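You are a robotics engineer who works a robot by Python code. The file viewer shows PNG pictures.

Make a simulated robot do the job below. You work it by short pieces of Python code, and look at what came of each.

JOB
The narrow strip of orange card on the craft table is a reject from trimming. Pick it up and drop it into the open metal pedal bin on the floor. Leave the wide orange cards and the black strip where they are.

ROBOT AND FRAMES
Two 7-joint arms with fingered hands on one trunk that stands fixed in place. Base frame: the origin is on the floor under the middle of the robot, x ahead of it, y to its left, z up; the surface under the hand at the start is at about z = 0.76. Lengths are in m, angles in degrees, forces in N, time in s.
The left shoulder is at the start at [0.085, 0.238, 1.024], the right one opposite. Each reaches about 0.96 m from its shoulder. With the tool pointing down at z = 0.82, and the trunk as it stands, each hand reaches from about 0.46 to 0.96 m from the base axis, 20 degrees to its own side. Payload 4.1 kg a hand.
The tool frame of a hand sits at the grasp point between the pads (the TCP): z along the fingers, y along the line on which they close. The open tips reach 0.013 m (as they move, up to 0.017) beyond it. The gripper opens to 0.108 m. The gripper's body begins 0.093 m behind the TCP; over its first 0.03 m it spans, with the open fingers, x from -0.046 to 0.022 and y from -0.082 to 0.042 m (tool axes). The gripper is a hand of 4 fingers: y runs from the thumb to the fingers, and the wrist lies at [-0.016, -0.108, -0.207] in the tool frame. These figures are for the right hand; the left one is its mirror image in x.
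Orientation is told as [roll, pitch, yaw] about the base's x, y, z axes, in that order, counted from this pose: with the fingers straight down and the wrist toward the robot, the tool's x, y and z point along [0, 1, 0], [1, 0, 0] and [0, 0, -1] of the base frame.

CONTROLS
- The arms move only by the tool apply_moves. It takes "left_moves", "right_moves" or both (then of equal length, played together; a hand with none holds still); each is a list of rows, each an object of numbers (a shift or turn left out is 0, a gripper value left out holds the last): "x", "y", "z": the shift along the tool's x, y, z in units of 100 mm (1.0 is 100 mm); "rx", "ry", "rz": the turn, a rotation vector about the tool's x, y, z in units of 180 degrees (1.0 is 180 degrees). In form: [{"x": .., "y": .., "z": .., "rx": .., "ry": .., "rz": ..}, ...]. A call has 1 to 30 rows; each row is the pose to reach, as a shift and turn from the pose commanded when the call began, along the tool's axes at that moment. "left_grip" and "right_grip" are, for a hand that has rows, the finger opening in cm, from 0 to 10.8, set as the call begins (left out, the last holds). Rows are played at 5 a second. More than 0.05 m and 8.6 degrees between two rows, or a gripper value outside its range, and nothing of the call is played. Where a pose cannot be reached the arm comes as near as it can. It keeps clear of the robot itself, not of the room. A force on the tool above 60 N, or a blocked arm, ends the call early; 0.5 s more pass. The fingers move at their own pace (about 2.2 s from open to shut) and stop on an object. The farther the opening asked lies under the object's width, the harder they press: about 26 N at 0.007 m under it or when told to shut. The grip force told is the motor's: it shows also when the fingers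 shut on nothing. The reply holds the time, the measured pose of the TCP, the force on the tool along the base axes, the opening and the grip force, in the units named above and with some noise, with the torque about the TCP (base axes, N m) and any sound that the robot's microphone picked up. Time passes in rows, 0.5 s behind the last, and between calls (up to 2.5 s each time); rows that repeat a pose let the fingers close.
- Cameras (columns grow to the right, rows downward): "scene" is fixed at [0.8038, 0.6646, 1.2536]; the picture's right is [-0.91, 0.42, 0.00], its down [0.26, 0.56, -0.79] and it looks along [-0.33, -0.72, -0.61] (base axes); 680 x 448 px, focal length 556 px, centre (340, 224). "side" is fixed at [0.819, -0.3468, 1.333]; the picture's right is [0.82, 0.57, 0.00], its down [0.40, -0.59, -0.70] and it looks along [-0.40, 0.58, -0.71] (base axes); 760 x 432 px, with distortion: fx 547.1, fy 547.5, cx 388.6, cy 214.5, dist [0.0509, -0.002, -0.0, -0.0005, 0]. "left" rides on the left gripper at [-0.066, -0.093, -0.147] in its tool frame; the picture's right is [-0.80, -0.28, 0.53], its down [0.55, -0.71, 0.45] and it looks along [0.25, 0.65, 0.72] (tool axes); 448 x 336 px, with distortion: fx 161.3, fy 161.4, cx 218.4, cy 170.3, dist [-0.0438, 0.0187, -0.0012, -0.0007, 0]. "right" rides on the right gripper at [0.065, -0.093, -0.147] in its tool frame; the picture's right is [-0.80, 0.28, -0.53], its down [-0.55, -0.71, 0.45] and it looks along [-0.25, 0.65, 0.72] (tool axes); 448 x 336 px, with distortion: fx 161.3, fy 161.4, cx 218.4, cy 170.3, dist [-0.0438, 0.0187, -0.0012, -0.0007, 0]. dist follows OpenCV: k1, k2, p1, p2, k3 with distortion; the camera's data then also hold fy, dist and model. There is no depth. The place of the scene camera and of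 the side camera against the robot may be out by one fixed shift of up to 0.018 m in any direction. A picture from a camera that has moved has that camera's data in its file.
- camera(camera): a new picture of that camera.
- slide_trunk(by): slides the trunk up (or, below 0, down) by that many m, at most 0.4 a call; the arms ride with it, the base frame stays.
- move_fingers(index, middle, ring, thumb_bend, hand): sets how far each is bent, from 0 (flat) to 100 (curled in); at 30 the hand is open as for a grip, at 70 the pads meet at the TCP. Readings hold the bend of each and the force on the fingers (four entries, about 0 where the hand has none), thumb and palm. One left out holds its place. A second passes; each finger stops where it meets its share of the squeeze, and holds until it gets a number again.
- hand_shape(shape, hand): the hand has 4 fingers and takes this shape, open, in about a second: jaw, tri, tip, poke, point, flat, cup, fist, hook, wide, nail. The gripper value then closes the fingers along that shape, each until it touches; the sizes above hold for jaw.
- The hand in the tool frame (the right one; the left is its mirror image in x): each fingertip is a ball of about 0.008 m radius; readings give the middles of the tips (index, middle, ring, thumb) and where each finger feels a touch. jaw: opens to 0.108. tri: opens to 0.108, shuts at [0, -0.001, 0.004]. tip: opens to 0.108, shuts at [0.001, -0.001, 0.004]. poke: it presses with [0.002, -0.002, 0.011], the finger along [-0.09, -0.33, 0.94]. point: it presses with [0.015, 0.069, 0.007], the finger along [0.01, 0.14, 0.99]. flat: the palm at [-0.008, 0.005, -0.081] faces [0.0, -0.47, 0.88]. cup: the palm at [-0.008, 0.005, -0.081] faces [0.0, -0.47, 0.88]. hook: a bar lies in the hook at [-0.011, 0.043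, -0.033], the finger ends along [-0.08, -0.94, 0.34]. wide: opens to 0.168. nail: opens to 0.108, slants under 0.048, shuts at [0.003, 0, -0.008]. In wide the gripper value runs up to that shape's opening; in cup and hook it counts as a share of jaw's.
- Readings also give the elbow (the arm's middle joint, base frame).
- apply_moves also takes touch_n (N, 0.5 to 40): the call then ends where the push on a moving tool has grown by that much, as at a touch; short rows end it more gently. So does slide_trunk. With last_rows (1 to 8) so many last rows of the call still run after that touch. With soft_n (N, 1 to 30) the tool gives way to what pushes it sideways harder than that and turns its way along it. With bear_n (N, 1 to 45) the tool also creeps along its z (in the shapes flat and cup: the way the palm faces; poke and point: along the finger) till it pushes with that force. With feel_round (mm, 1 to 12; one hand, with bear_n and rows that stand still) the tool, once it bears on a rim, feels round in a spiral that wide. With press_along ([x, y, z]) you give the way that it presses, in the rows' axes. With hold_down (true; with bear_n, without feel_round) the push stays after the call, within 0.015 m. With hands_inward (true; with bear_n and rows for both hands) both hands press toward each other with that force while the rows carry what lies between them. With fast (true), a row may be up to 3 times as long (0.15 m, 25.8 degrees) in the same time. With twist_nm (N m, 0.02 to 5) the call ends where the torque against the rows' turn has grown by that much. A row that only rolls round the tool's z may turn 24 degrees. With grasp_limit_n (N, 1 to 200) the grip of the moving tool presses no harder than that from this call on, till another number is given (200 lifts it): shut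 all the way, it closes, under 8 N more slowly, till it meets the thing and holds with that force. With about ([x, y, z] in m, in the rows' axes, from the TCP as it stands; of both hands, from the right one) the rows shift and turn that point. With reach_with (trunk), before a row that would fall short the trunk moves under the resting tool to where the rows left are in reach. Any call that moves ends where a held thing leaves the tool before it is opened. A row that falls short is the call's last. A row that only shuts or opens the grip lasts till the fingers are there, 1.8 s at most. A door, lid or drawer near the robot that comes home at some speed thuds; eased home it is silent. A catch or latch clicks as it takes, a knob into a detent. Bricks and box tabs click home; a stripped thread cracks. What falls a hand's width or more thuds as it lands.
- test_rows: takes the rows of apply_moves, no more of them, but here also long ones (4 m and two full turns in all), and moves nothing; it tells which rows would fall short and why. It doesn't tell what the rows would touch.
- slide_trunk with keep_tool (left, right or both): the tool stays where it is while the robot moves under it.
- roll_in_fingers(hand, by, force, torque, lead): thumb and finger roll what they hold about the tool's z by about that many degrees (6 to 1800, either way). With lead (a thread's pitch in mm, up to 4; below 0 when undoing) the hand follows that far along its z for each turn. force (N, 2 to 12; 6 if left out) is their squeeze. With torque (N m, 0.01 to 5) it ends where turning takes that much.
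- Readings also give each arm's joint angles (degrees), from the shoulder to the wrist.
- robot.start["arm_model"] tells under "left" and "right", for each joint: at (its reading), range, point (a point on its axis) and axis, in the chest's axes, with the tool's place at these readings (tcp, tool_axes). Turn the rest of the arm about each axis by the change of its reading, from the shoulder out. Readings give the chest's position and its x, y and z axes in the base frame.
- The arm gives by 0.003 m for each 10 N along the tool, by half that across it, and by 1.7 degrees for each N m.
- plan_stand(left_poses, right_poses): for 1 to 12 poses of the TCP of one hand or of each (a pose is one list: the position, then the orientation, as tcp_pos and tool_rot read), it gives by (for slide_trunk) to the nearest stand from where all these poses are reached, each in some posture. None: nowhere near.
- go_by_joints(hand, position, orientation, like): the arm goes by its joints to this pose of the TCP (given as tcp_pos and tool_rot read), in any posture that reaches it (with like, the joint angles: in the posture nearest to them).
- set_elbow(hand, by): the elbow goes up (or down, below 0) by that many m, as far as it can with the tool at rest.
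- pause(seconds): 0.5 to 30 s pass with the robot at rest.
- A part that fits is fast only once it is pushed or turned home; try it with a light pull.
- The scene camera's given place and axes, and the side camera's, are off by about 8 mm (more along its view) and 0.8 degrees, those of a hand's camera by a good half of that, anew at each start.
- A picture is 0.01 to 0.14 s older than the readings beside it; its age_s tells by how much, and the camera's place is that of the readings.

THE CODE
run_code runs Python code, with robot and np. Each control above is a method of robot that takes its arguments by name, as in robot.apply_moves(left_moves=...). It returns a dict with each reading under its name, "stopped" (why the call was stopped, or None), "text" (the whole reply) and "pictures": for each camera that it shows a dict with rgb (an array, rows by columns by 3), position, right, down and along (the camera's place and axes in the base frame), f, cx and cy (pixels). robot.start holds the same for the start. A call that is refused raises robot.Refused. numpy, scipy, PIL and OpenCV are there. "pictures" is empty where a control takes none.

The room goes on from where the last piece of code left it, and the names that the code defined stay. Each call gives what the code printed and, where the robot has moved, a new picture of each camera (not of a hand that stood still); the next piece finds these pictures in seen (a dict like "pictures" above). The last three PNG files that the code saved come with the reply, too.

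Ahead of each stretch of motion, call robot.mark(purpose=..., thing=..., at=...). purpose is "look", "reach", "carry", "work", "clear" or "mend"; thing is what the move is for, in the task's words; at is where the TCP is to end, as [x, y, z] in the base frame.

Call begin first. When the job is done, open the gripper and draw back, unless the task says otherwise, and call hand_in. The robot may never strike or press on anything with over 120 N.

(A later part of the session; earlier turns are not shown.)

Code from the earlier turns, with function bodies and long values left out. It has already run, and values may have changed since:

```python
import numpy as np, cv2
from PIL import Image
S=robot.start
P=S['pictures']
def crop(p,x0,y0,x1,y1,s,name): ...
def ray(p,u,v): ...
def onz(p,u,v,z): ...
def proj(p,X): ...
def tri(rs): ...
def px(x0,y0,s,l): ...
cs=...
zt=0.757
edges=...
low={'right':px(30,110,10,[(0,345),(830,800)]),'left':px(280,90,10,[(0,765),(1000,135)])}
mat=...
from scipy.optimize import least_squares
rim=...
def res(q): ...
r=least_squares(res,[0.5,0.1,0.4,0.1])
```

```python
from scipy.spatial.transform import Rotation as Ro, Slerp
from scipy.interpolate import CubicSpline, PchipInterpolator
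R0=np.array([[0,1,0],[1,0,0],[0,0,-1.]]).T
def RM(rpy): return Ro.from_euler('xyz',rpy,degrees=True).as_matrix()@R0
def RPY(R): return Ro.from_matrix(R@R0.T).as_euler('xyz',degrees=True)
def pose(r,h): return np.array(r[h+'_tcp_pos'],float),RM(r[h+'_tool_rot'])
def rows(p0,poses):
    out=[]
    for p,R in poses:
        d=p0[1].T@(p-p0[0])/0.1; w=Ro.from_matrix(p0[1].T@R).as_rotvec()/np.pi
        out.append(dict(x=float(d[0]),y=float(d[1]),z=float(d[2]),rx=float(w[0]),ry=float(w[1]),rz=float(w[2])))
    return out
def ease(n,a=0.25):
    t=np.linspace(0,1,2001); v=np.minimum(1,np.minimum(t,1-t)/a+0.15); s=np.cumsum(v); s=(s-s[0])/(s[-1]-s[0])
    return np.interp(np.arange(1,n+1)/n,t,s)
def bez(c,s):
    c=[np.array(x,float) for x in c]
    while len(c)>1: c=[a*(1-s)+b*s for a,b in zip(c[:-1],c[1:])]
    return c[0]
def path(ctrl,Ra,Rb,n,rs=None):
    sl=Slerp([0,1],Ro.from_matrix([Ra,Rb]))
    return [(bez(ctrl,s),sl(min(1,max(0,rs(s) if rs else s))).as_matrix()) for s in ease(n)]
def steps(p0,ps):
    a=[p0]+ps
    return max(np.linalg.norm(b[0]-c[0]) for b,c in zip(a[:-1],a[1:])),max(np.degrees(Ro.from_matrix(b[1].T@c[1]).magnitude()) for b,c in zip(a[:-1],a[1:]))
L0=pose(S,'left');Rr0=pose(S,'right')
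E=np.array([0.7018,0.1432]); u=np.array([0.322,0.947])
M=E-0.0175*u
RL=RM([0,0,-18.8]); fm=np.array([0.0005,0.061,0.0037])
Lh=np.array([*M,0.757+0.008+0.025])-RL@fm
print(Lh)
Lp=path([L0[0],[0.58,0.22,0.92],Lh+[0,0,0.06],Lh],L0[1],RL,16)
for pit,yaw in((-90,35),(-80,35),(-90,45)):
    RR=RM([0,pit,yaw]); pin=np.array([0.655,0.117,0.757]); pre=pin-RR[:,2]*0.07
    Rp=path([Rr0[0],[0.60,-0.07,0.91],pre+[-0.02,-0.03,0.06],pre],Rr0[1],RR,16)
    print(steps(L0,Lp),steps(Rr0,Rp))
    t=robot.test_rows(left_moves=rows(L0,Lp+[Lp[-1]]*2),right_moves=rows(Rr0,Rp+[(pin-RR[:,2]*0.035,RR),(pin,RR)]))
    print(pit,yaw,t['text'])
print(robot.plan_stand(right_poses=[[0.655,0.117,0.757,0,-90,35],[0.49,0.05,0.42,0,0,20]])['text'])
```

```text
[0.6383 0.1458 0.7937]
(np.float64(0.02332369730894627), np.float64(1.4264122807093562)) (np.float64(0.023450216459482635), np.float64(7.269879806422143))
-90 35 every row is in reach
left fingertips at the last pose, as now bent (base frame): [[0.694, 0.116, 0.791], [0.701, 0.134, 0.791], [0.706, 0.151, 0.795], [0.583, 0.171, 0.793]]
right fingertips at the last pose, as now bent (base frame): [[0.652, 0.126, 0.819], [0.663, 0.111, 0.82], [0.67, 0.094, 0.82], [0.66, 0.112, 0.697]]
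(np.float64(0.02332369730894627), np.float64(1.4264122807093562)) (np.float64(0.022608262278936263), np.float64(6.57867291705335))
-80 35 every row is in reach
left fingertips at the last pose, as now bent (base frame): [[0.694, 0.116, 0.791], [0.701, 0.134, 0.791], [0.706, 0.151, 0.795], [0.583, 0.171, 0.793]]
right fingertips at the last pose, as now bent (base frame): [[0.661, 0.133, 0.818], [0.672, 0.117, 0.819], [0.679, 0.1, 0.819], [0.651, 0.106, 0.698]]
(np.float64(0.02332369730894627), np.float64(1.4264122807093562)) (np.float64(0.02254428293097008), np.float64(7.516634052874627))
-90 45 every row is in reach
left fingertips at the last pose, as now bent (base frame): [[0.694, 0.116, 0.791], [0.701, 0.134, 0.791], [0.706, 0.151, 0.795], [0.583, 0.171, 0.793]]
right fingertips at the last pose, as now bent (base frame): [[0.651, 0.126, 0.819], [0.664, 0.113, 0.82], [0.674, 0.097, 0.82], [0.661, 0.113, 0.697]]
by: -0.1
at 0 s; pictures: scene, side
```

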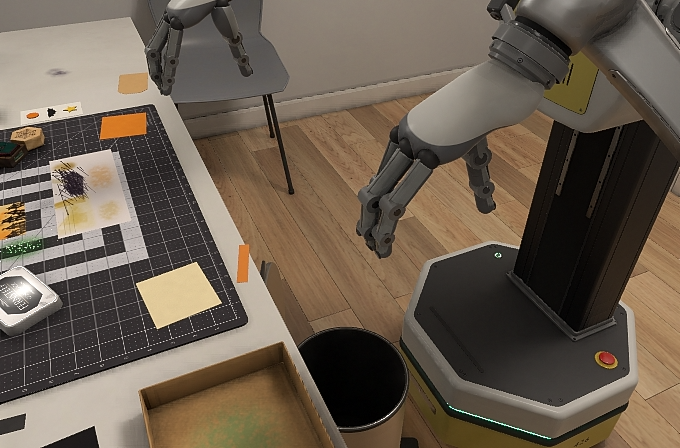

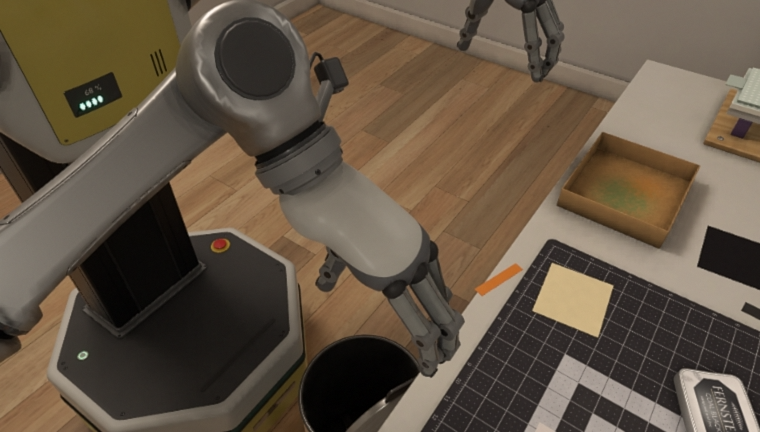

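```python
for z in (0.40,0.44,0.48):
  for pit,yaw in ((0,35),(-20,35),(-30,35),(-20,50)):
    print(z,pit,yaw,robot.plan_stand(right_poses=[[0.49,0.05,z,0,pit,yaw]])['text'])
print(robot.plan_stand(right_poses=[[0.655,0.117,0.757,0,-90,35]])['text'])
print('chair foot',onz(P['scene'],291,192,0),'seat corner',onz(P['scene'],287,85,0.45))
```

```text
0.4 0 35 by: 0.0
0.4 -20 35 by: 0.0
0.4 -30 35 by: 0.0
0.4 -20 50 by: 0.0
0.44 0 35 by: 0.0
0.44 -20 35 by: 0.0
0.44 -30 35 by: 0.0
0.44 -20 50 by: 0.0
0.48 0 35 by: 0.0
0.48 -20 35 by: 0.0
0.48 -30 35 by: 0.0
0.48 -20 50 by: 0.0
by: -0.1
chair foot [ 0.2238 -1.0659  0.    ] seat corner [ 0.2142 -1.0614  0.45  ]
at 0 s; pictures: scene, side
```

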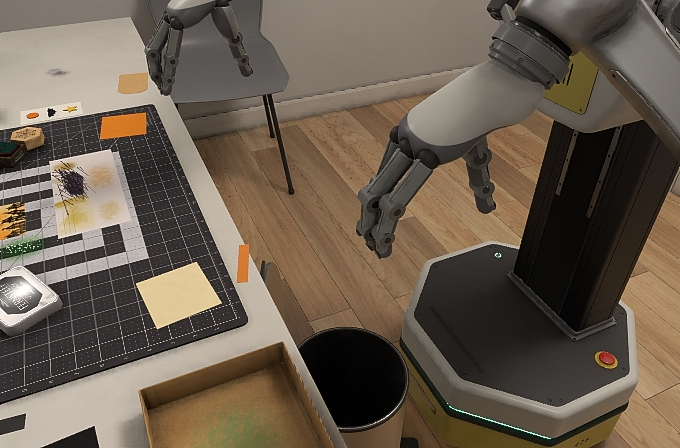

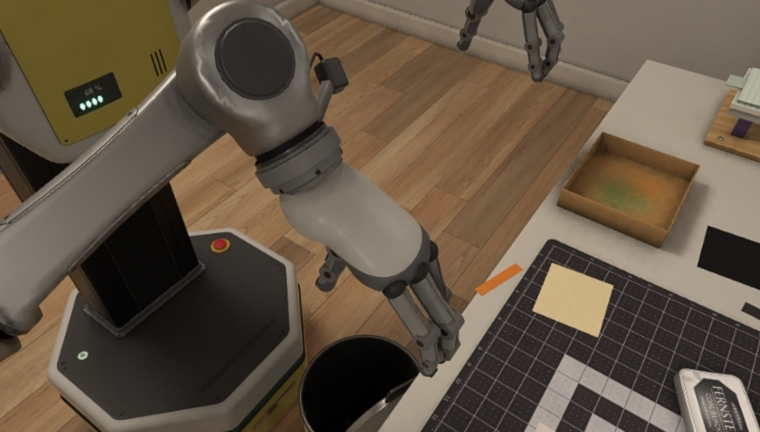

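```python
AM=S['arm_model']; CP=np.array(S['chest position']); CA=np.array(S['chest axes']).T
def fk(h,q,dz=0):
    m=AM[h]; R=np.eye(3); t=np.zeros(3); pts=[]
    for a,p,q0,qi in zip(m['axis'],m['point'],m['at'],q):
        a=np.array(a);a=a/np.linalg.norm(a);p=np.array(p)
        pts.append(R@p+t)
        Ri=Ro.from_rotvec(a*np.radians(qi-q0)).as_matrix()
        t=R@(p-Ri@p)+t; R=R@Ri
    c=CP+[0,0,dz]
    return c+CA@(R@np.array(m['tcp'])+t),CA@R@np.array(m['tool_axes']).T,[c+CA@x for x in pts]
def ik(h,p,R,q0,dz=0,w=0.0003):
    rg=np.array(AM[h]['range'])
    def f(q):
        a,b,_=fk(h,q,dz); return np.r_[(a-p)*10,Ro.from_matrix(b@R.T).as_rotvec(),w*np.radians(q-q0)*10]
    r=least_squares(f,np.clip(q0,rg[:,0]+.01,rg[:,1]-.01),bounds=(rg[:,0],rg[:,1])); return r.x,np.linalg.norm(r.fun[:6])
print(fk('right',AM['right']['at'])[0])
for pit,yaw in ((-90,35),(-80,35),(-75,35),(-90,45),(-80,45)):
  for dz in (0,-0.1):
    RR=RM([0,pit,yaw]); pre=pin-RR[:,2]*0.07
    Rp=path([Rr0[0],[0.60,-0.07,0.91],pre+[-0.02,-0.03,0.06],pre],Rr0[1],RR,16)+[(pin,RR)]
    q=np.array(AM['right']['at'])
    for p,R in Rp: q,e=ik('right',p,R,q,dz)
    pts=fk('right',q,dz)[2]
    print(pit,yaw,dz,q.round(),round(e,4),'elbow',pts[3],'wrist',pts[5])
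  print(robot.plan_stand(right_poses=[[*pin,0,pit,yaw]])['text'])
```

```text
[ 0.6507 -0.1128  0.9293]
-90 35 0 [  49.   19.  -81.   66. -100.  -67.  154.] 0.0 elbow [ 0.3798 -0.2955  0.7841] wrist [ 0.4947 -0.015   0.6488]
-90 35 -0.1 [ 53.  25. -76.  81. -91. -60. 143.] 0.0 elbow [ 0.3981 -0.3248  0.718 ] wrist [ 0.4947 -0.015   0.6488]
by: -0.1
-80 35 0 [ 48.  23. -78.  76. -92. -56. 145.] 0.0 elbow [ 0.3758 -0.3218  0.7871] wrist [ 0.4819 -0.0239  0.6864]
-80 35 -0.1 [ 50.  27. -72.  89. -81. -49. 132.] 0.0 elbow [ 0.388  -0.3413  0.711 ] wrist [ 0.4819 -0.024   0.6864]
by: 0.0
-75 35 0 [ 47.  25. -76.  80. -87. -50. 140.] 0.0 elbow [ 0.3717 -0.3313  0.7856] wrist [ 0.4775 -0.027   0.7061]
-75 35 -0.1 [ 49.  27. -69.  92. -75. -44. 124.] 0.0 elbow [ 0.3811 -0.3447  0.7032] wrist [ 0.4775 -0.027   0.7061]
by: 0.0
-90 45 0 [  46.   21.  -71.   64. -117.  -59.  171.] 0.0 elbow [ 0.3713 -0.3088  0.7776] wrist [ 0.52   -0.0408  0.6488]
-90 45 -0.1 [  48.   26.  -63.   79. -111.  -47.  162.] 0.0 elbow [ 0.3786 -0.3376  0.6968] wrist [ 0.52   -0.0408  0.6488]
by: -0.1
-80 45 0 [  45.   25.  -68.   74. -113.  -44.  164.] 0.0 elbow [ 0.3639 -0.3363  0.7786] wrist [ 0.509  -0.0518  0.6864]
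-80 45 -0.1 [  44.   26.  -56.   87. -106.  -30.  154.] 0.0 elbow [ 0.3627 -0.35    0.6831] wrist [ 0.509  -0.0519  0.6864]
by: 0.0
at 0 s; pictures: scene, side
```

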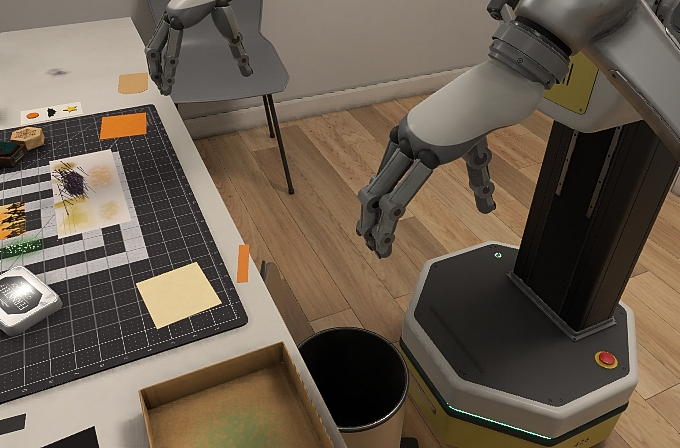

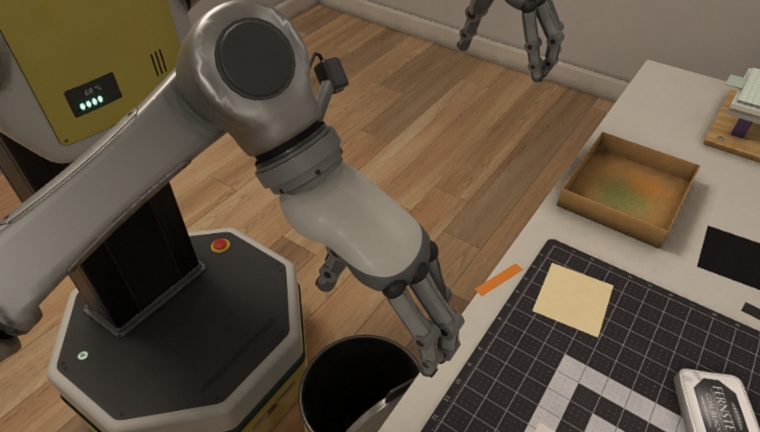

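```python
RR=RM([0,-80,30]); ah=np.array([np.cos(np.radians(30)),np.sin(np.radians(30)),0])
pre=pin-ah*0.085
robot.mark(purpose="reach",thing="narrow strip of orange card",at=[float(x) for x in pre])
r=robot.hand_shape(shape='tip',hand='right')
print(r['right_fingertips'],r['right_bend'])
Lc=pose(r,'left');Rc=pose(r,'right')
Lp=path([Lc[0],[0.58,0.22,0.92],Lh+[0,0,0.06],Lh],Lc[1],RL,14)
Rp=path([Rc[0],[0.60,-0.07,0.90],pre+[-0.01,-0.03,0.05],pre],Rc[1],RR,14)
print(steps(Lc,Lp),steps(Rc,Rp))
t=robot.test_rows(left_moves=rows(Lc,Lp),right_moves=rows(Rc,Rp)); print(t['text'])
if t['text'].startswith('every row'):
    robot.mark(purpose="reach",thing="narrow strip of orange card",at=[float(x) for x in Lh])
    r=robot.apply_moves(left_moves=rows(Lc,Lp),right_moves=rows(Rc,Rp),right_grip=4.0)
    print(r['text'])
```

```text
[[0.0014, 0.061, 0.0036], [-0.0102, -0.004, -0.0461], [-0.0271, -0.0081, -0.0562], [-0.0069, -0.0612, 0.0019]] [31.0, 90.0, 93.0, 31.0]
(np.float64(0.027014615668206034), np.float64(1.6301854636678328)) (np.float64(0.026908548753026895), np.float64(7.380544309397918))
every row is in reach
left fingertips at the last pose, as now bent (base frame): [[0.694, 0.116, 0.791], [0.701, 0.134, 0.791], [0.707, 0.151, 0.795], [0.584, 0.17, 0.793]]
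right fingertips at the last pose, as now bent (base frame): [[0.592, 0.082, 0.818], [0.546, 0.042, 0.762], [0.546, 0.022, 0.759], [0.577, 0.064, 0.698]]
time: 5.0
left_tcp_pos: [0.6391, 0.1436, 0.7943]
left_tool_rot: [-0.1, 0.0, -18.3]
left_force: [-0.5, -0.1, 0.6]
left_ft_torque: [0.01, 0.03, 0.03]
left_gripper_width: 0.1077
left_grasp_force: 0.1
left_shape: jaw
left_bend: [30.0, 30.0, 30.0, 30.0]
left_finger forces: [0.0, 0.0, 0.0, 0.0, 0.0, 0.0]
left_fingertips: [[-0.0091, 0.0607, 0.0036], [0.0102, 0.0611, 0.0038], [0.0281, 0.0614, -0.0006], [0.0071, -0.0606, 0.0016]]
left_joint angles: [49.4, 46.3, -43.9, 120.6, 43.7, -85.3, 50.3]
left_elbow: [0.3626, 0.4576, 0.8766]
right_tcp_pos: [0.5812, 0.0735, 0.7591]
right_tool_rot: [0.8, -79.9, 29.4]
right_force: [1.4, -0.9, 0.1]
right_ft_torque: [0.03, 0.01, 0.03]
right_gripper_width: 0.0399
right_grasp_force: 0.0
right_shape: tip
right_bend: [55.0, 93.0, 95.0, 56.0]
right_finger forces: [0.0, 0.0, 0.0, 0.0, 0.1, 0.0]
right_fingertips: [[0.0005, 0.027, 0.0043], [-0.0085, -0.0047, -0.0504], [-0.027, -0.0077, -0.0597], [-0.0022, -0.0275, 0.0032]]
right_joint angles: [40.4, 29.4, -79.7, 92.7, -88.4, -62.4, 130.0]
right_elbow: [0.3317, -0.3736, 0.7639]
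left joints allow a turn about the tool's z of: [220.0, -110.0]
right joints allow a turn about the tool's z of: [110.0, -190.0]
trunk travel left (down, up): [-0.525, 0.415]
chest position: [0.0049, -0.0007, 1.0166]
chest axes: [[1.0, 0.0, -0.0039], [0.0, 1.0, -0.0005], [0.0039, 0.0005, 1.0]]
at 5 s; pictures: scene, right, left, side
```

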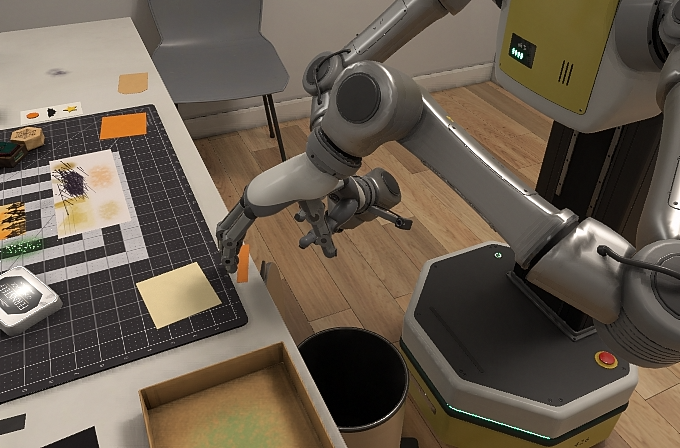

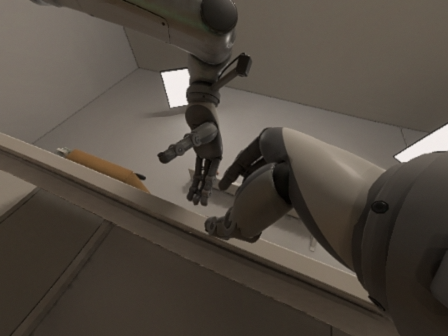

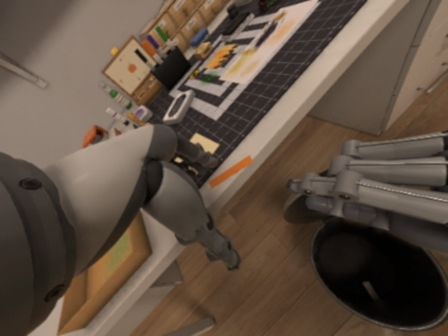

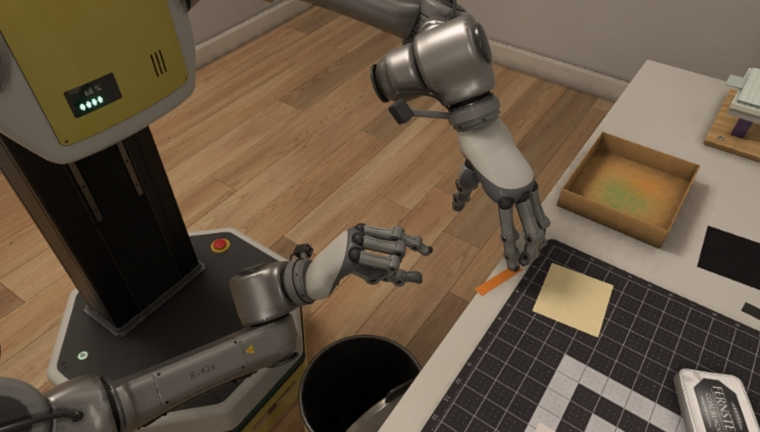

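```python
from PIL import ImageDraw
def tips(r,h):
    p,R=pose(r,h); return p+np.array(r[h+'_fingertips'])@R.T
def show(p,x0,y0,x1,y1,s,name,pts=(),balls=(),g=1):
    a=p['rgb'][y0:y1,x0:x1]
    a=(255*(a/255.)**g).astype(np.uint8)
    im=Image.fromarray(a).resize(((x1-x0)*s,(y1-y0)*s),Image.BICUBIC); d=ImageDraw.Draw(im)
    for X in pts:
        u_,v_=(proj(p,X)[0]+.5-[x0,y0])*s; d.ellipse([u_-3,v_-3,u_+3,v_+3],fill=(0,255,0))
    for X in balls:
        u_,v_=(proj(p,X)[0]+.5-[x0,y0])*s; rr=0.008*p['f']/((X-p['position'])@p['along'])*s
        d.ellipse([u_-rr,v_-rr,u_+rr,v_+rr],outline=(0,255,255))
    im.save(name)
Q={k:robot.camera(camera=k) for k in ('left','side','scene','right')}
print(Q['left'].keys())
r1=Q['left'] if 'left_tcp_pos' in Q['left'] else r
print(r1['left_tcp_pos'],r1['left_tool_rot'],r1['right_tcp_pos'],r1['right_tool_rot'])
Q={k:v['pictures'][k] for k,v in Q.items()}
SC=np.array([[0.6705,0.0733,0.7565],[0.6838,0.0692,0.7565],[0.7085,0.1412,0.7565],[0.6948,0.145,0.7565]])
B=np.r_[tips(r1,'left'),tips(r1,'right')]
print(B)
show(Q['left'],170,125,270,205,10,'a.png',SC,B,0.7)
show(Q['side'],390,190,560,310,7,'b.png',SC,B,0.7)
show(Q['scene'],200,210,350,300,8,'c.png',SC,B,0.7)
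```

```text
dict_keys(['stopped', 'text', 'taken', 'pictures'])
[0.6391, 0.1436, 0.7943] [-0.1, 0.0, -18.3] [0.5812, 0.0735, 0.7591] [0.8, -79.9, 29.4]
[[0.6939 0.1159 0.7907]
 [0.7003 0.1341 0.7905]
 [0.7062 0.151  0.7949]
 [0.5838 0.1694 0.7927]
 [0.5887 0.0784 0.7849]
 [0.5419 0.0408 0.7633]
 [0.5428 0.0199 0.7619]
 [0.5808 0.0708 0.7315]]
at 5 s; pictures: a.png, b.png, c.png
```

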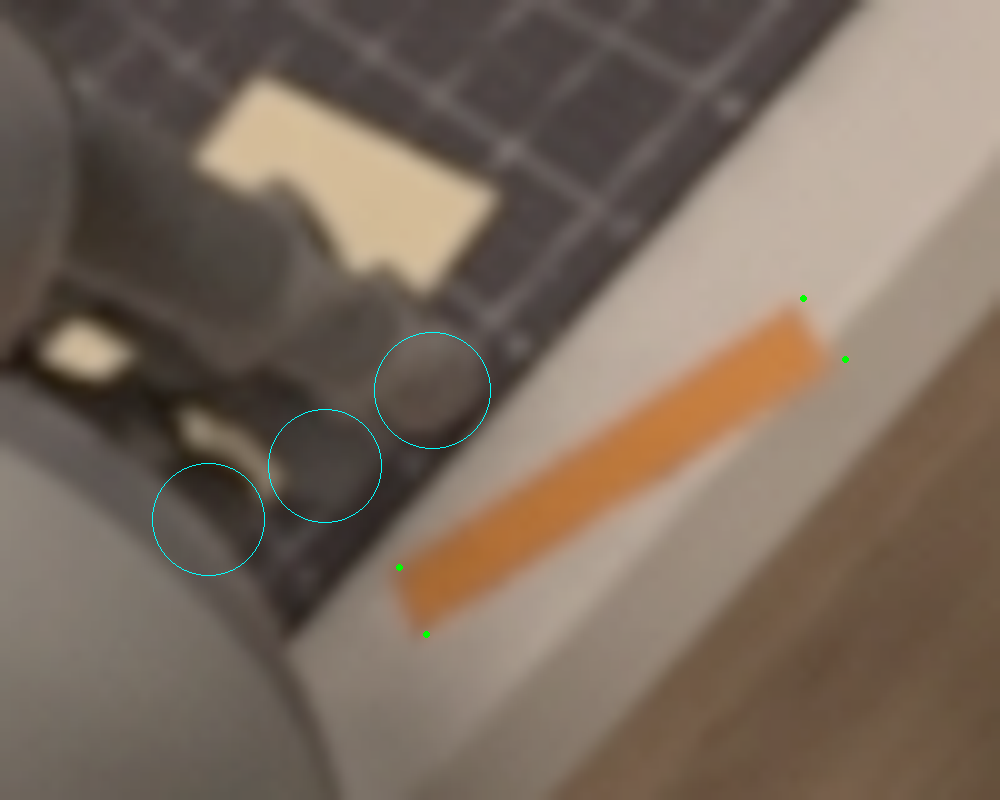

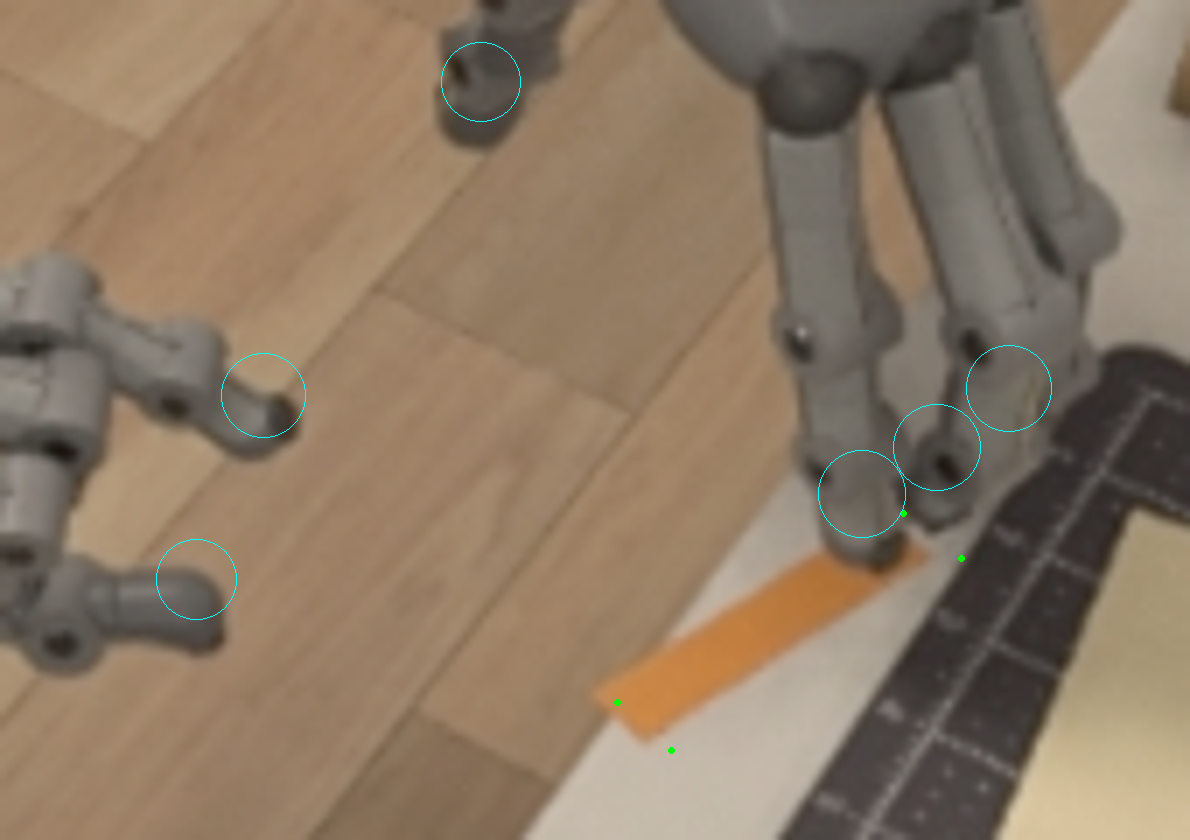

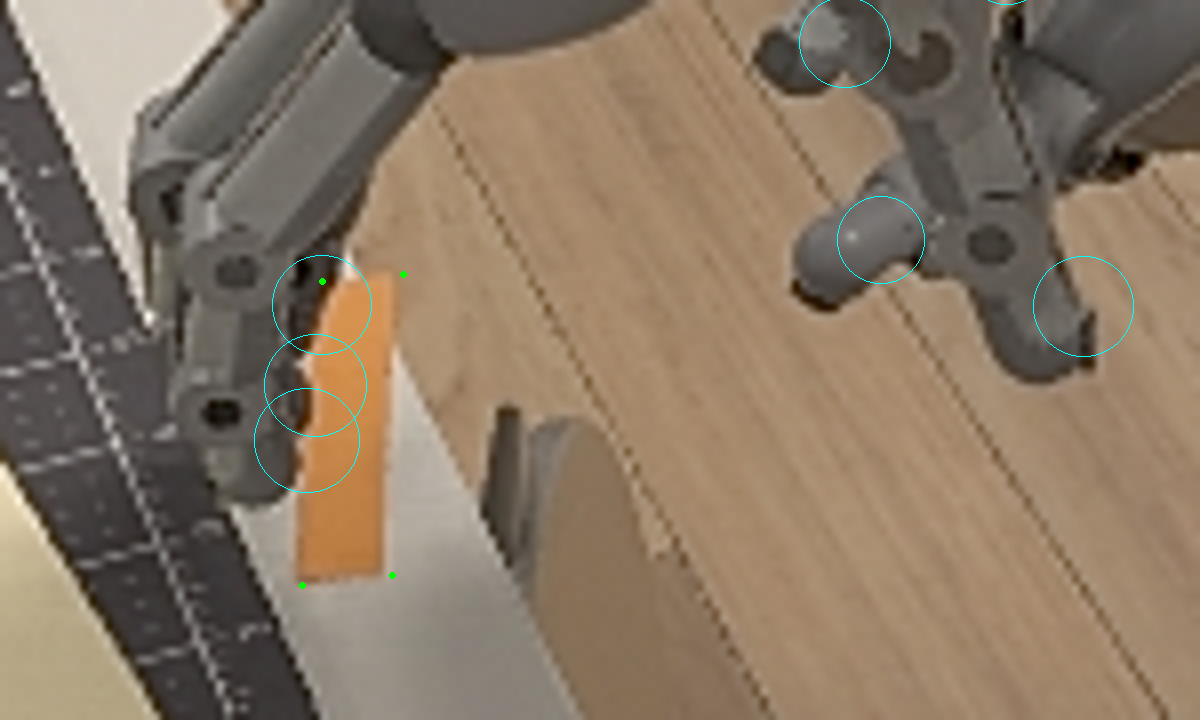

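```python
for k in ('left','right'):
    print(k,Q[k]['position'],seen[k]['position'] if k in seen else None)
    p,R=pose(r,k); print(p+R@np.array([-0.066 if k=='left' else 0.065,-0.093,-0.147]))
def tiles(items,name,s=12,w=14,cols=4):
    n=len(items); rws=(n+cols-1)//cols; W=2*w*s
    im=Image.new('RGB',(cols*W,rws*W)); d=ImageDraw.Draw(im); org=[]
    for i,(p,X,lab) in enumerate(items):
        uv=proj(p,X)[0]; x0,y0=int(round(uv[0]))-w,int(round(uv[1]))-w
        a=(255*(p['rgb']/255.)**0.6).astype(np.uint8)
        t=Image.fromarray(a).crop((x0,y0,x0+2*w,y0+2*w)).resize((W,W),Image.BICUBIC)
        ox,oy=(i%cols)*W,(i//cols)*W; im.paste(t,(ox,oy))
        c=(uv+.5-[x0,y0])*s+[ox,oy]; rr=0.008*p['f']/((X-p['position'])@p['along'])*s
        d.ellipse([c[0]-rr,c[1]-rr,c[0]+rr,c[1]+rr],outline=(0,255,255)); d.text((ox+4,oy+4),lab,fill=(255,255,0))
        org.append((x0-ox/s,y0-oy/s)); print(lab,c.round(),round(rr))
    im.save(name); return org
B0=np.r_[tips(S,'left'),tips(S,'right')]
it1=[(P['scene'],B0[3],'P sc Lth'),(P['scene'],B0[2],'P sc Lring'),(P['scene'],B0[7],'P sc Rth'),(P['scene'],B0[4],'P sc Ridx'),
(Q['scene'],B[3],'Q sc Lth'),(Q['scene'],B[2],'Q sc Lring'),(Q['scene'],B[7],'Q sc Rth'),(Q['scene'],B[4],'Q sc Ridx')]
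it2=[(P['side'],B0[3],'P sd Lth'),(P['side'],B0[0],'P sd Lidx'),(P['side'],B0[7],'P sd Rth'),(P['side'],B0[6],'P sd Rring'),
(Q['side'],B[3],'Q sd Lth'),(Q['side'],B[0],'Q sd Lidx'),(Q['side'],B[7],'Q sd Rth'),(Q['side'],B[4],'Q sd Ridx')]
it3=[(Q['left'],B[3],'Q l Lth'),(Q['left'],B[0],'Q l Lidx'),(Q['left'],B[4],'Q l Ridx'),(P['right'],B0[7],'P r Rth'),
(Q['right'],B[3],'Q r Lth'),(Q['right'],B[0],'Q r Lidx'),(Q['right'],B[7],'Q r Rth'),(Q['right'],B[4],'Q r Ridx')]
o1=tiles(it1,'a.png',s=10,w=17);o2=tiles(it2,'b.png',s=10,w=17);o3=tiles(it3,'c.png',s=10,w=17)
```

```text
left [0.5305 0.1114 0.9426] [0.5305 0.1114 0.9426]
[0.5302 0.1104 0.9414]
right [0.4093 0.0497 0.6951] [0.4093 0.0497 0.6951]
[0.4092 0.0489 0.6935]
P sc Lth [172. 173.] 82
P sc Lring [513. 171.] 92
P sc Rth [856. 176.] 53
P sc Ridx [1199.  171.] 57
Q sc Lth [174. 513.] 63
Q sc Lring [514. 511.] 65
Q sc Rth [851. 510.] 54
Q sc Ridx [1196.  512.] 57
P sd Lth [171. 173.] 55
P sd Lidx [517. 175.] 59
P sd Rth [858. 177.] 85
P sd Rring [1195.  170.] 97
Q sd Lth [177. 517.] 56
Q sd Lidx [512. 515.] 62
Q sd Rth [851. 518.] 57
Q sd Ridx [1197.  516.] 60
Q l Lth [178. 171.] 88
Q l Lidx [512. 170.] 58
Q l Ridx [853. 180.] 84
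P r Rth [1194.  177.] 88
Q r Lth [177. 519.] 59
Q r Lidx [513. 516.] 43
Q r Rth [852. 520.] 78
Q r Ridx [1197.  516.] 64
at 5 s; pictures: a.png, b.png, c.png
```

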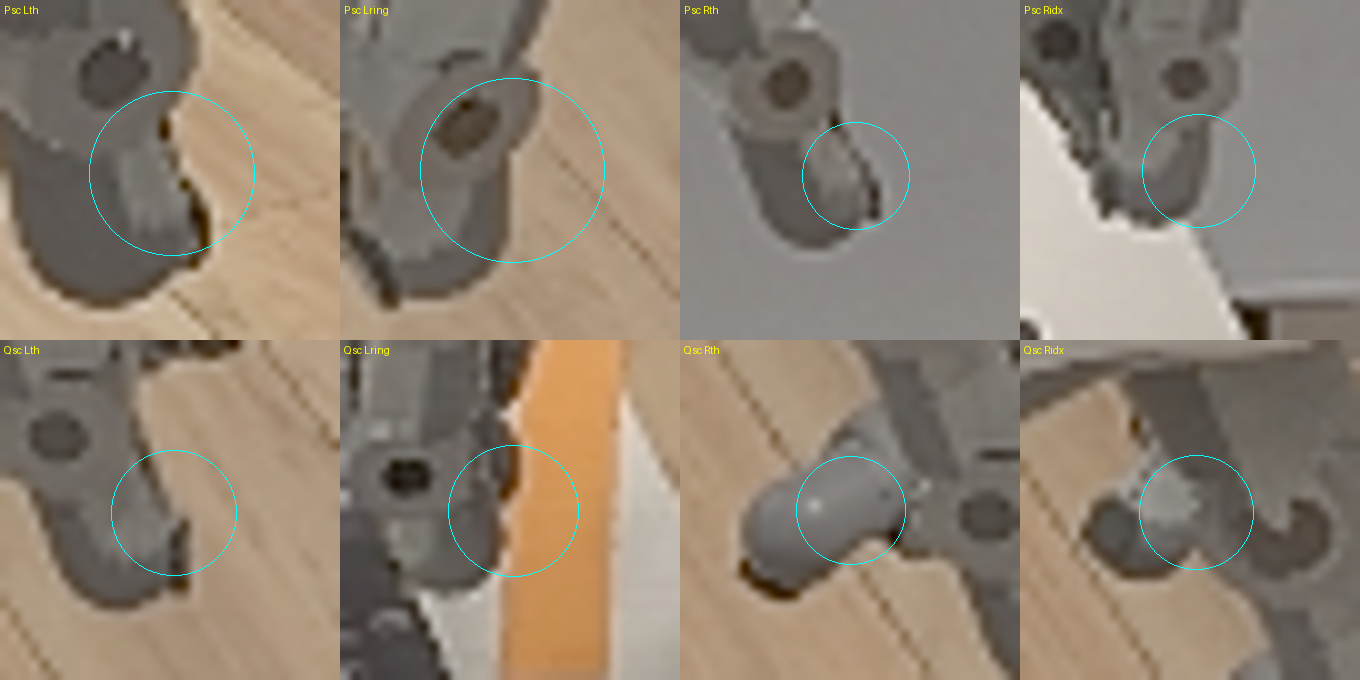

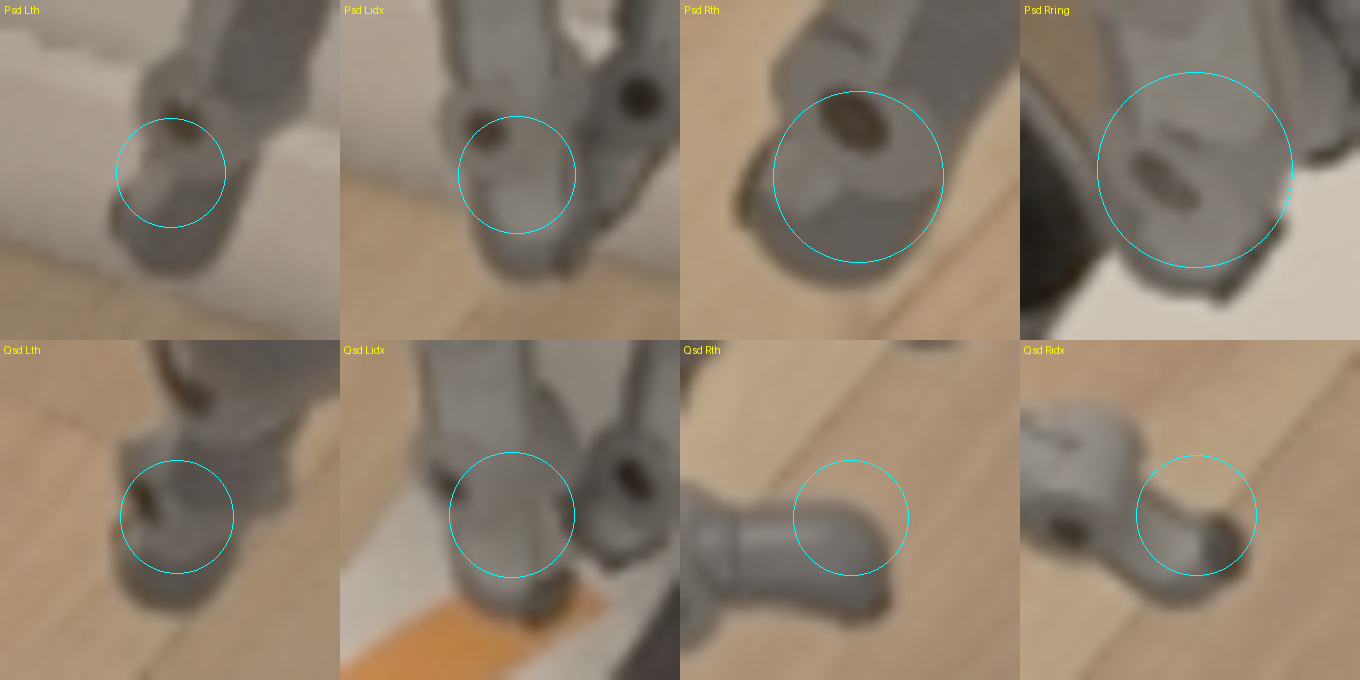

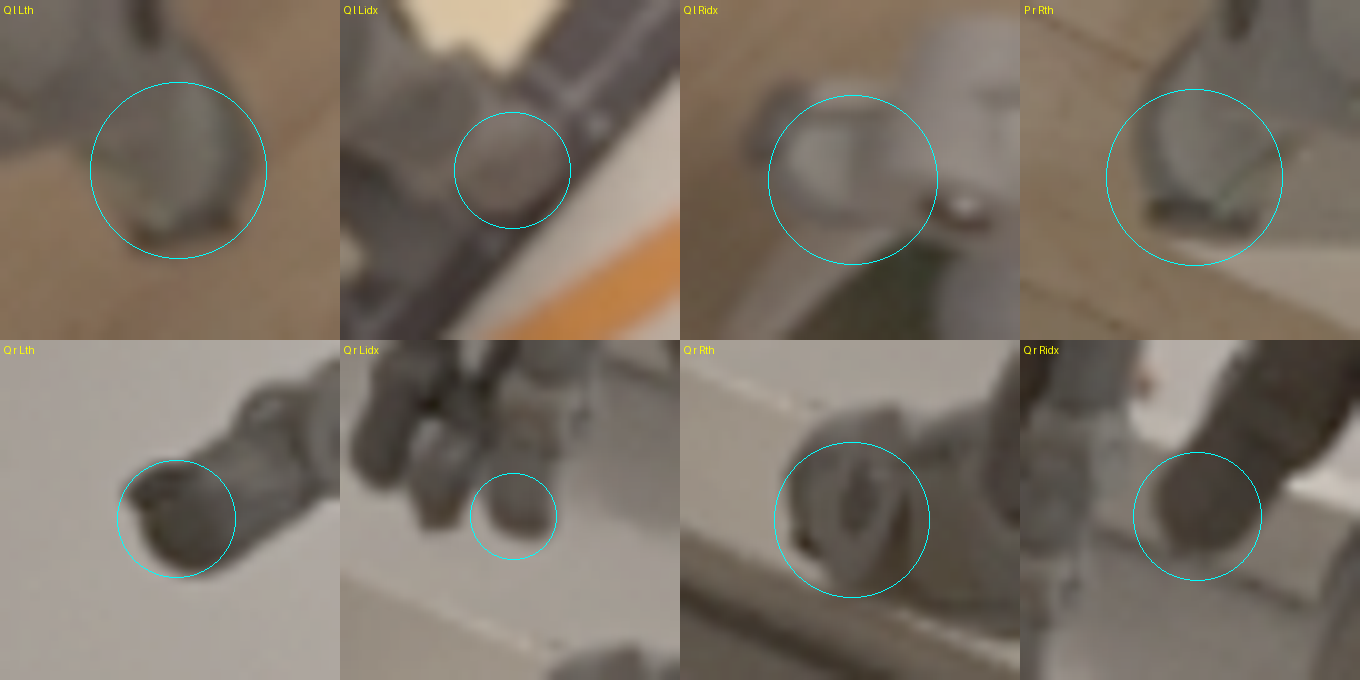

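```python
c1=[(102,222),(428,213),(813,197),(1152,175),(120,548),(447,533),(795,540),(1140,528)]
c2=[(170,226),(527,230),(838,205),(1192,208),(170,555),(516,560),(833,560),(1182,552)]
c3=[(172,160),(517,165),(838,160),(1212,152),(192,520),(520,503),(860,490),(1207,502)]
known=[]
for its,os_,cc,names in ((it1,o1,c1,['scene']*8),(it2,o2,c2,['side']*8),(it3,o3,c3,['left']*3+['right']*5)):
    for (p,X,lab),o,c,n in zip(its,os_,cc,names):
        known.append((n,p,X,np.array(o)+np.array(c)/10-.5,lab))
obs=[]
for k in cs:
    for i in range(4): obs.append((k,P[k],i,np.array(cs[k][i])))
for i,e in enumerate(px(170,125,10,[(833,366),(795,300),(388,575),(417,643)])): obs.append(('left',Q['left'],i,np.array(e)))
# yellow card corners: 4 near-right, 5 near-left, 6 far-right
for k,p,i,e in [('scene',P['scene'],4,px(200,220,10,[(222,832)])[0]),]: pass
ycs={'scene':[(P['scene'],{4:px(0,0,2,[(392,524)])[0],5:px(200,220,10,[(222,832)])[0],6:px(0,0,2,[(272,566)])[0]})],
'side':[(P['side'],{4:px(450,240,10,[(820,710)])[0],5:px(0,0,2,[(1104,527)])[0],6:px(0,0,2,[(1197,673)])[0]})],
'right':[(P['right'],{4:px(30,110,10,[(785,302)])[0],5:px(30,110,10,[(272,44)])[0],6:px(30,110,10,[(998,68)])[0]})],
'left':[(P['left'],{4:px(280,90,10,[(327,181)])[0],5:px(280,90,10,[(25,432)])[0],6:px(280,90,10,[(97,62)])[0]}),(Q['left'],{4:px(170,125,10,[(502,195)])[0],6:px(170,125,10,[(260,70)])[0]})]}
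for k in ycs:
    for p,dct in ycs[k]:
        for i,e in dct.items(): obs.append((k,p,i,np.array(e)))
names=['scene','side','left','right']
def corr(p,c):
    A=np.array([p['right'],p['down'],p['along']]).T
    q=dict(p); q['position']=p['position']+A@c[:3]; A2=A@Ro.from_rotvec(c[3:]).as_matrix()
    q['right'],q['down'],q['along']=A2.T; return q
X0=np.array([tri([ray(p,*e) for k,p,j,e in obs if j==i])[0] for i in range(7)])
def f(x):
    C={n:x[6*i:6*i+6] for i,n in enumerate(names)}; X=x[24:].reshape(-1,3); out=[]
    for n,p,Xk,e,l in known: out+=list((proj(corr(p,C[n]),Xk)[0]-e)/1.0)
    for n,p,i,e in obs: out+=list((proj(corr(p,C[n]),X[i])[0]-e)/0.5)
    for n in names:
        st,sr=(0.012,0.012) if n in('scene','side') else (0.004,0.007)
        out+=list(C[n][:3]/st)+list(C[n][3:]/sr)
    out+=list((X[:4,2]-X[:4,2].mean())/0.0003)+list((X[4:,2]-X[4:,2].mean())/0.0003)
    return np.array(out)
sol=least_squares(f,np.r_[np.zeros(24),X0.ravel()],loss='soft_l1')
CC={n:sol.x[6*i:6*i+6] for i,n in enumerate(names)}; XS=sol.x[24:].reshape(-1,3)
print(CC);print(XS);print(sol.fun[:48].reshape(-1,2).round(1).T, np.abs(sol.fun[48:]).max())
print(np.sqrt(np.diag(np.linalg.inv(sol.jac.T@sol.jac)))[24:36])
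for k in edges: print(k,np.array([onz(corr(P[k],CC[k]),*e,XS[:4,2].mean()-0.0005)[0] for e in edges[k]]))
for k in mat: print('mat',k,np.array([onz(corr(P[k],CC[k]),*e,XS[:4,2].mean()+0.001)[0] for e in mat[k]]))
def res(q):
    return [np.hypot(*(onz(corr(P[k],CC[k]),*e,q[2])[:2]-q[:2]))-q[3] for k in rim for e in rim[k]]
rb=least_squares(res,[0.5,0.05,0.34,0.12]); print(rb.x,np.abs(rb.fun).max())
```

```text
{'scene': array([ 0.0066, -0.0035,  0.0008,  0.0005,  0.0008, -0.0051]), 'side': array([-0.0015,  0.0037,  0.0032,  0.0118,  0.0038, -0.0063]), 'left': array([-0.    ,  0.0009, -0.0011, -0.0039,  0.0045,  0.0002]), 'right': array([ 0.0003,  0.0005, -0.0049, -0.0007, -0.0075,  0.0005])}
[[0.6647 0.076  0.7608]
 [0.6782 0.0718 0.7607]
 [0.7021 0.1432 0.7607]
 [0.6889 0.1473 0.7607]
 [0.7398 0.0852 0.7638]
 [0.7288 0.1736 0.7638]
 [0.8192 0.0953 0.7642]]
[[ 0.   0.4  0.2  0.  -0.4  0.4  0.5  0.4  0.  -1.1  0.6 -0.5 -0.  -1.1
   0.6  0.5 -0.2 -1.2  0.1 -0.4  0.8  0.6  0.4 -0.1]
 [-0.2  0.3 -0.1  1.3 -0.5  0.4 -0.5  1.  -0.8 -0.8 -0.1 -0.1  0.4  0.1
   0.1  0.4 -1.4 -0.7  0.2 -1.1 -0.3  0.4  0.7  0.5]] 2.100894474107463
[0.0006 0.0007 0.0007 0.0006 0.0007 0.0007 0.0007 0.0007 0.0007 0.0007
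 0.0008 0.0007]
scene [0.6699 0.67   0.6702 0.67   0.6696]
side [0.6699 0.6695 0.6699 0.6698]
right [0.6693 0.6704 0.67   0.6717]
left [0.6693 0.6699 0.6683 0.6693]
mat scene [0.7073 0.7063]
mat side [0.7076 0.7072]
mat right [0.7074 0.7091]
[0.4951 0.0483 0.3496 0.1196] 0.004248914285137767
at 5 s; pictures: none, as the robot has not moved
```

```python
E=(XS[2]+XS[3])/2; N=(XS[0]+XS[1])/2; u=(E-N)/np.linalg.norm(E-N); th0=np.degrees(np.arctan2(u[0],u[1])); print(E,N,th0)
M=E-0.018*u
def Lpose(m,pit,yaw):
    R=RM([0,pit,yaw]); return np.array(m)-R@fm,R
Lc=pose(r,'left'); Lc=(Lc[0]+[0.0002,0.0005,0.0006],Lc[1])
m0=Lc[0]+Lc[1]@fm; zc=0.7607+0.008
ps=[]
for s,z in ((0.25,0.788),(0.6,0.783),(0.9,0.778),(1,0.774)):
    m=m0*(1-s)+M*s; m[2]=z; ps.append(Lpose(m,-10*s,-18.3*(1-s)-th0*s))
for z in (zc+0.003,zc+0.0015,zc+0.0005,zc-0.0005,zc-0.0015,zc-0.0025,zc-0.0035):
    ps.append(Lpose([M[0],M[1],z],-10,-th0))
robot.mark(purpose="reach",thing="narrow strip of orange card",at=[float(x) for x in Lpose([M[0],M[1],zc],-10,-th0)[0]])
r=robot.apply_moves(left_moves=rows(Lc,ps),touch_n=2.0)
print(r['text']); print(M,tips(r,'left'))
```

```text
[0.6955 0.1453 0.7607] [0.6715 0.0739 0.7607] 18.626344040484422
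time: 8.0
left_tcp_pos: [0.6331, 0.1471, 0.7614]
left_tool_rot: [0.1, -10.1, -18.8]
left_force: [0.2, -0.1, 0.8]
left_ft_torque: [-0.02, -0.04, 0.0]
left_gripper_width: 0.1077
left_grasp_force: 0.1
left_shape: jaw
left_bend: [30.0, 30.0, 30.0, 30.0]
left_finger forces: [0.0, 0.7, 0.1, 0.0, 0.0, 0.0]
left_fingertips: [[-0.0091, 0.0607, 0.0036], [0.0102, 0.0611, 0.0038], [0.0281, 0.0614, -0.0006], [0.0071, -0.0606, 0.0016]]
left_touch: [-, [0.011, 0.0651, 0.0133], -, -]
left_joint angles: [39.6, 46.9, -44.9, 124.7, 28.0, -75.6, 51.3]
left_elbow: [0.32, 0.4762, 0.8335]
right_tcp_pos: [0.5814, 0.0735, 0.7591]
right_tool_rot: [0.8, -79.8, 29.4]
right_force: [-0.5, 0.3, 0.6]
right_ft_torque: [-0.01, -0.04, 0.02]
right_gripper_width: 0.0399
right_grasp_force: 0.1
right_shape: tip
right_bend: [55.0, 93.0, 95.0, 56.0]
right_finger forces: [0.0, 0.0, 0.1, 0.0, 0.0, 0.0]
right_fingertips: [[0.0005, 0.027, 0.0043], [-0.0085, -0.0047, -0.0504], [-0.027, -0.0077, -0.0597], [-0.0022, -0.0275, 0.0032]]
right_joint angles: [40.4, 29.4, -79.7, 92.6, -88.4, -62.3, 130.0]
right_elbow: [0.3317, -0.3736, 0.7639]
left joints allow a turn about the tool's z of: [230.0, -50.0]
trunk travel left (down, up): [-0.524, 0.416]
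chest position: [0.0047, -0.0006, 1.0166]
chest axes: [[1.0, 0.0, -0.0037], [0.0, 1.0, -0.0005], [0.0037, 0.0005, 1.0]]
stopped in row 10 (left hand): the force on the tool changed by as much as was asked; the commanded pose now lies on the row's line, as far along as the tool got
[0.6898 0.1282 0.7607] [[0.6873 0.119  0.7685]
 [0.694  0.1372 0.7684]
 [0.6993 0.1543 0.7728]
 [0.5792 0.173  0.7492]]
at 8 s; pictures: scene, left, side
```

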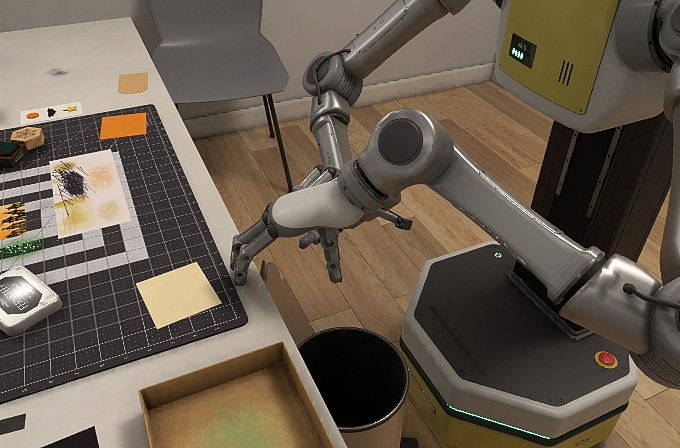

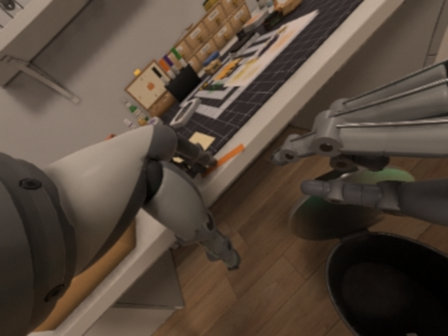

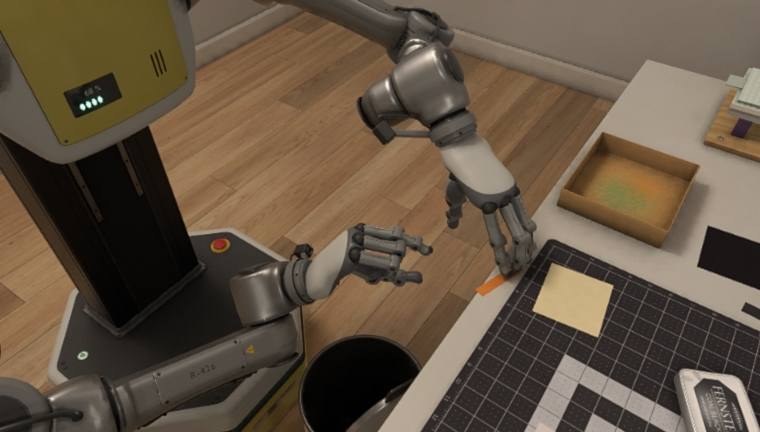

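```python
def cp(k,src=None): return corr((src or seen)[k],CC[k])
B=np.r_[tips(r,'left'),tips(r,'right')]
show(cp('left'),180,125,260,190,12,'a.png',XS[:4],(),0.7)
show(cp('side'),465,240,545,305,12,'b.png',XS[:4],B[:2],0.7)
show(cp('scene'),210,235,280,300,12,'c.png',XS[:4],B[:3],0.7)
```

```text
at 8 s; pictures: a.png, b.png, c.png
```

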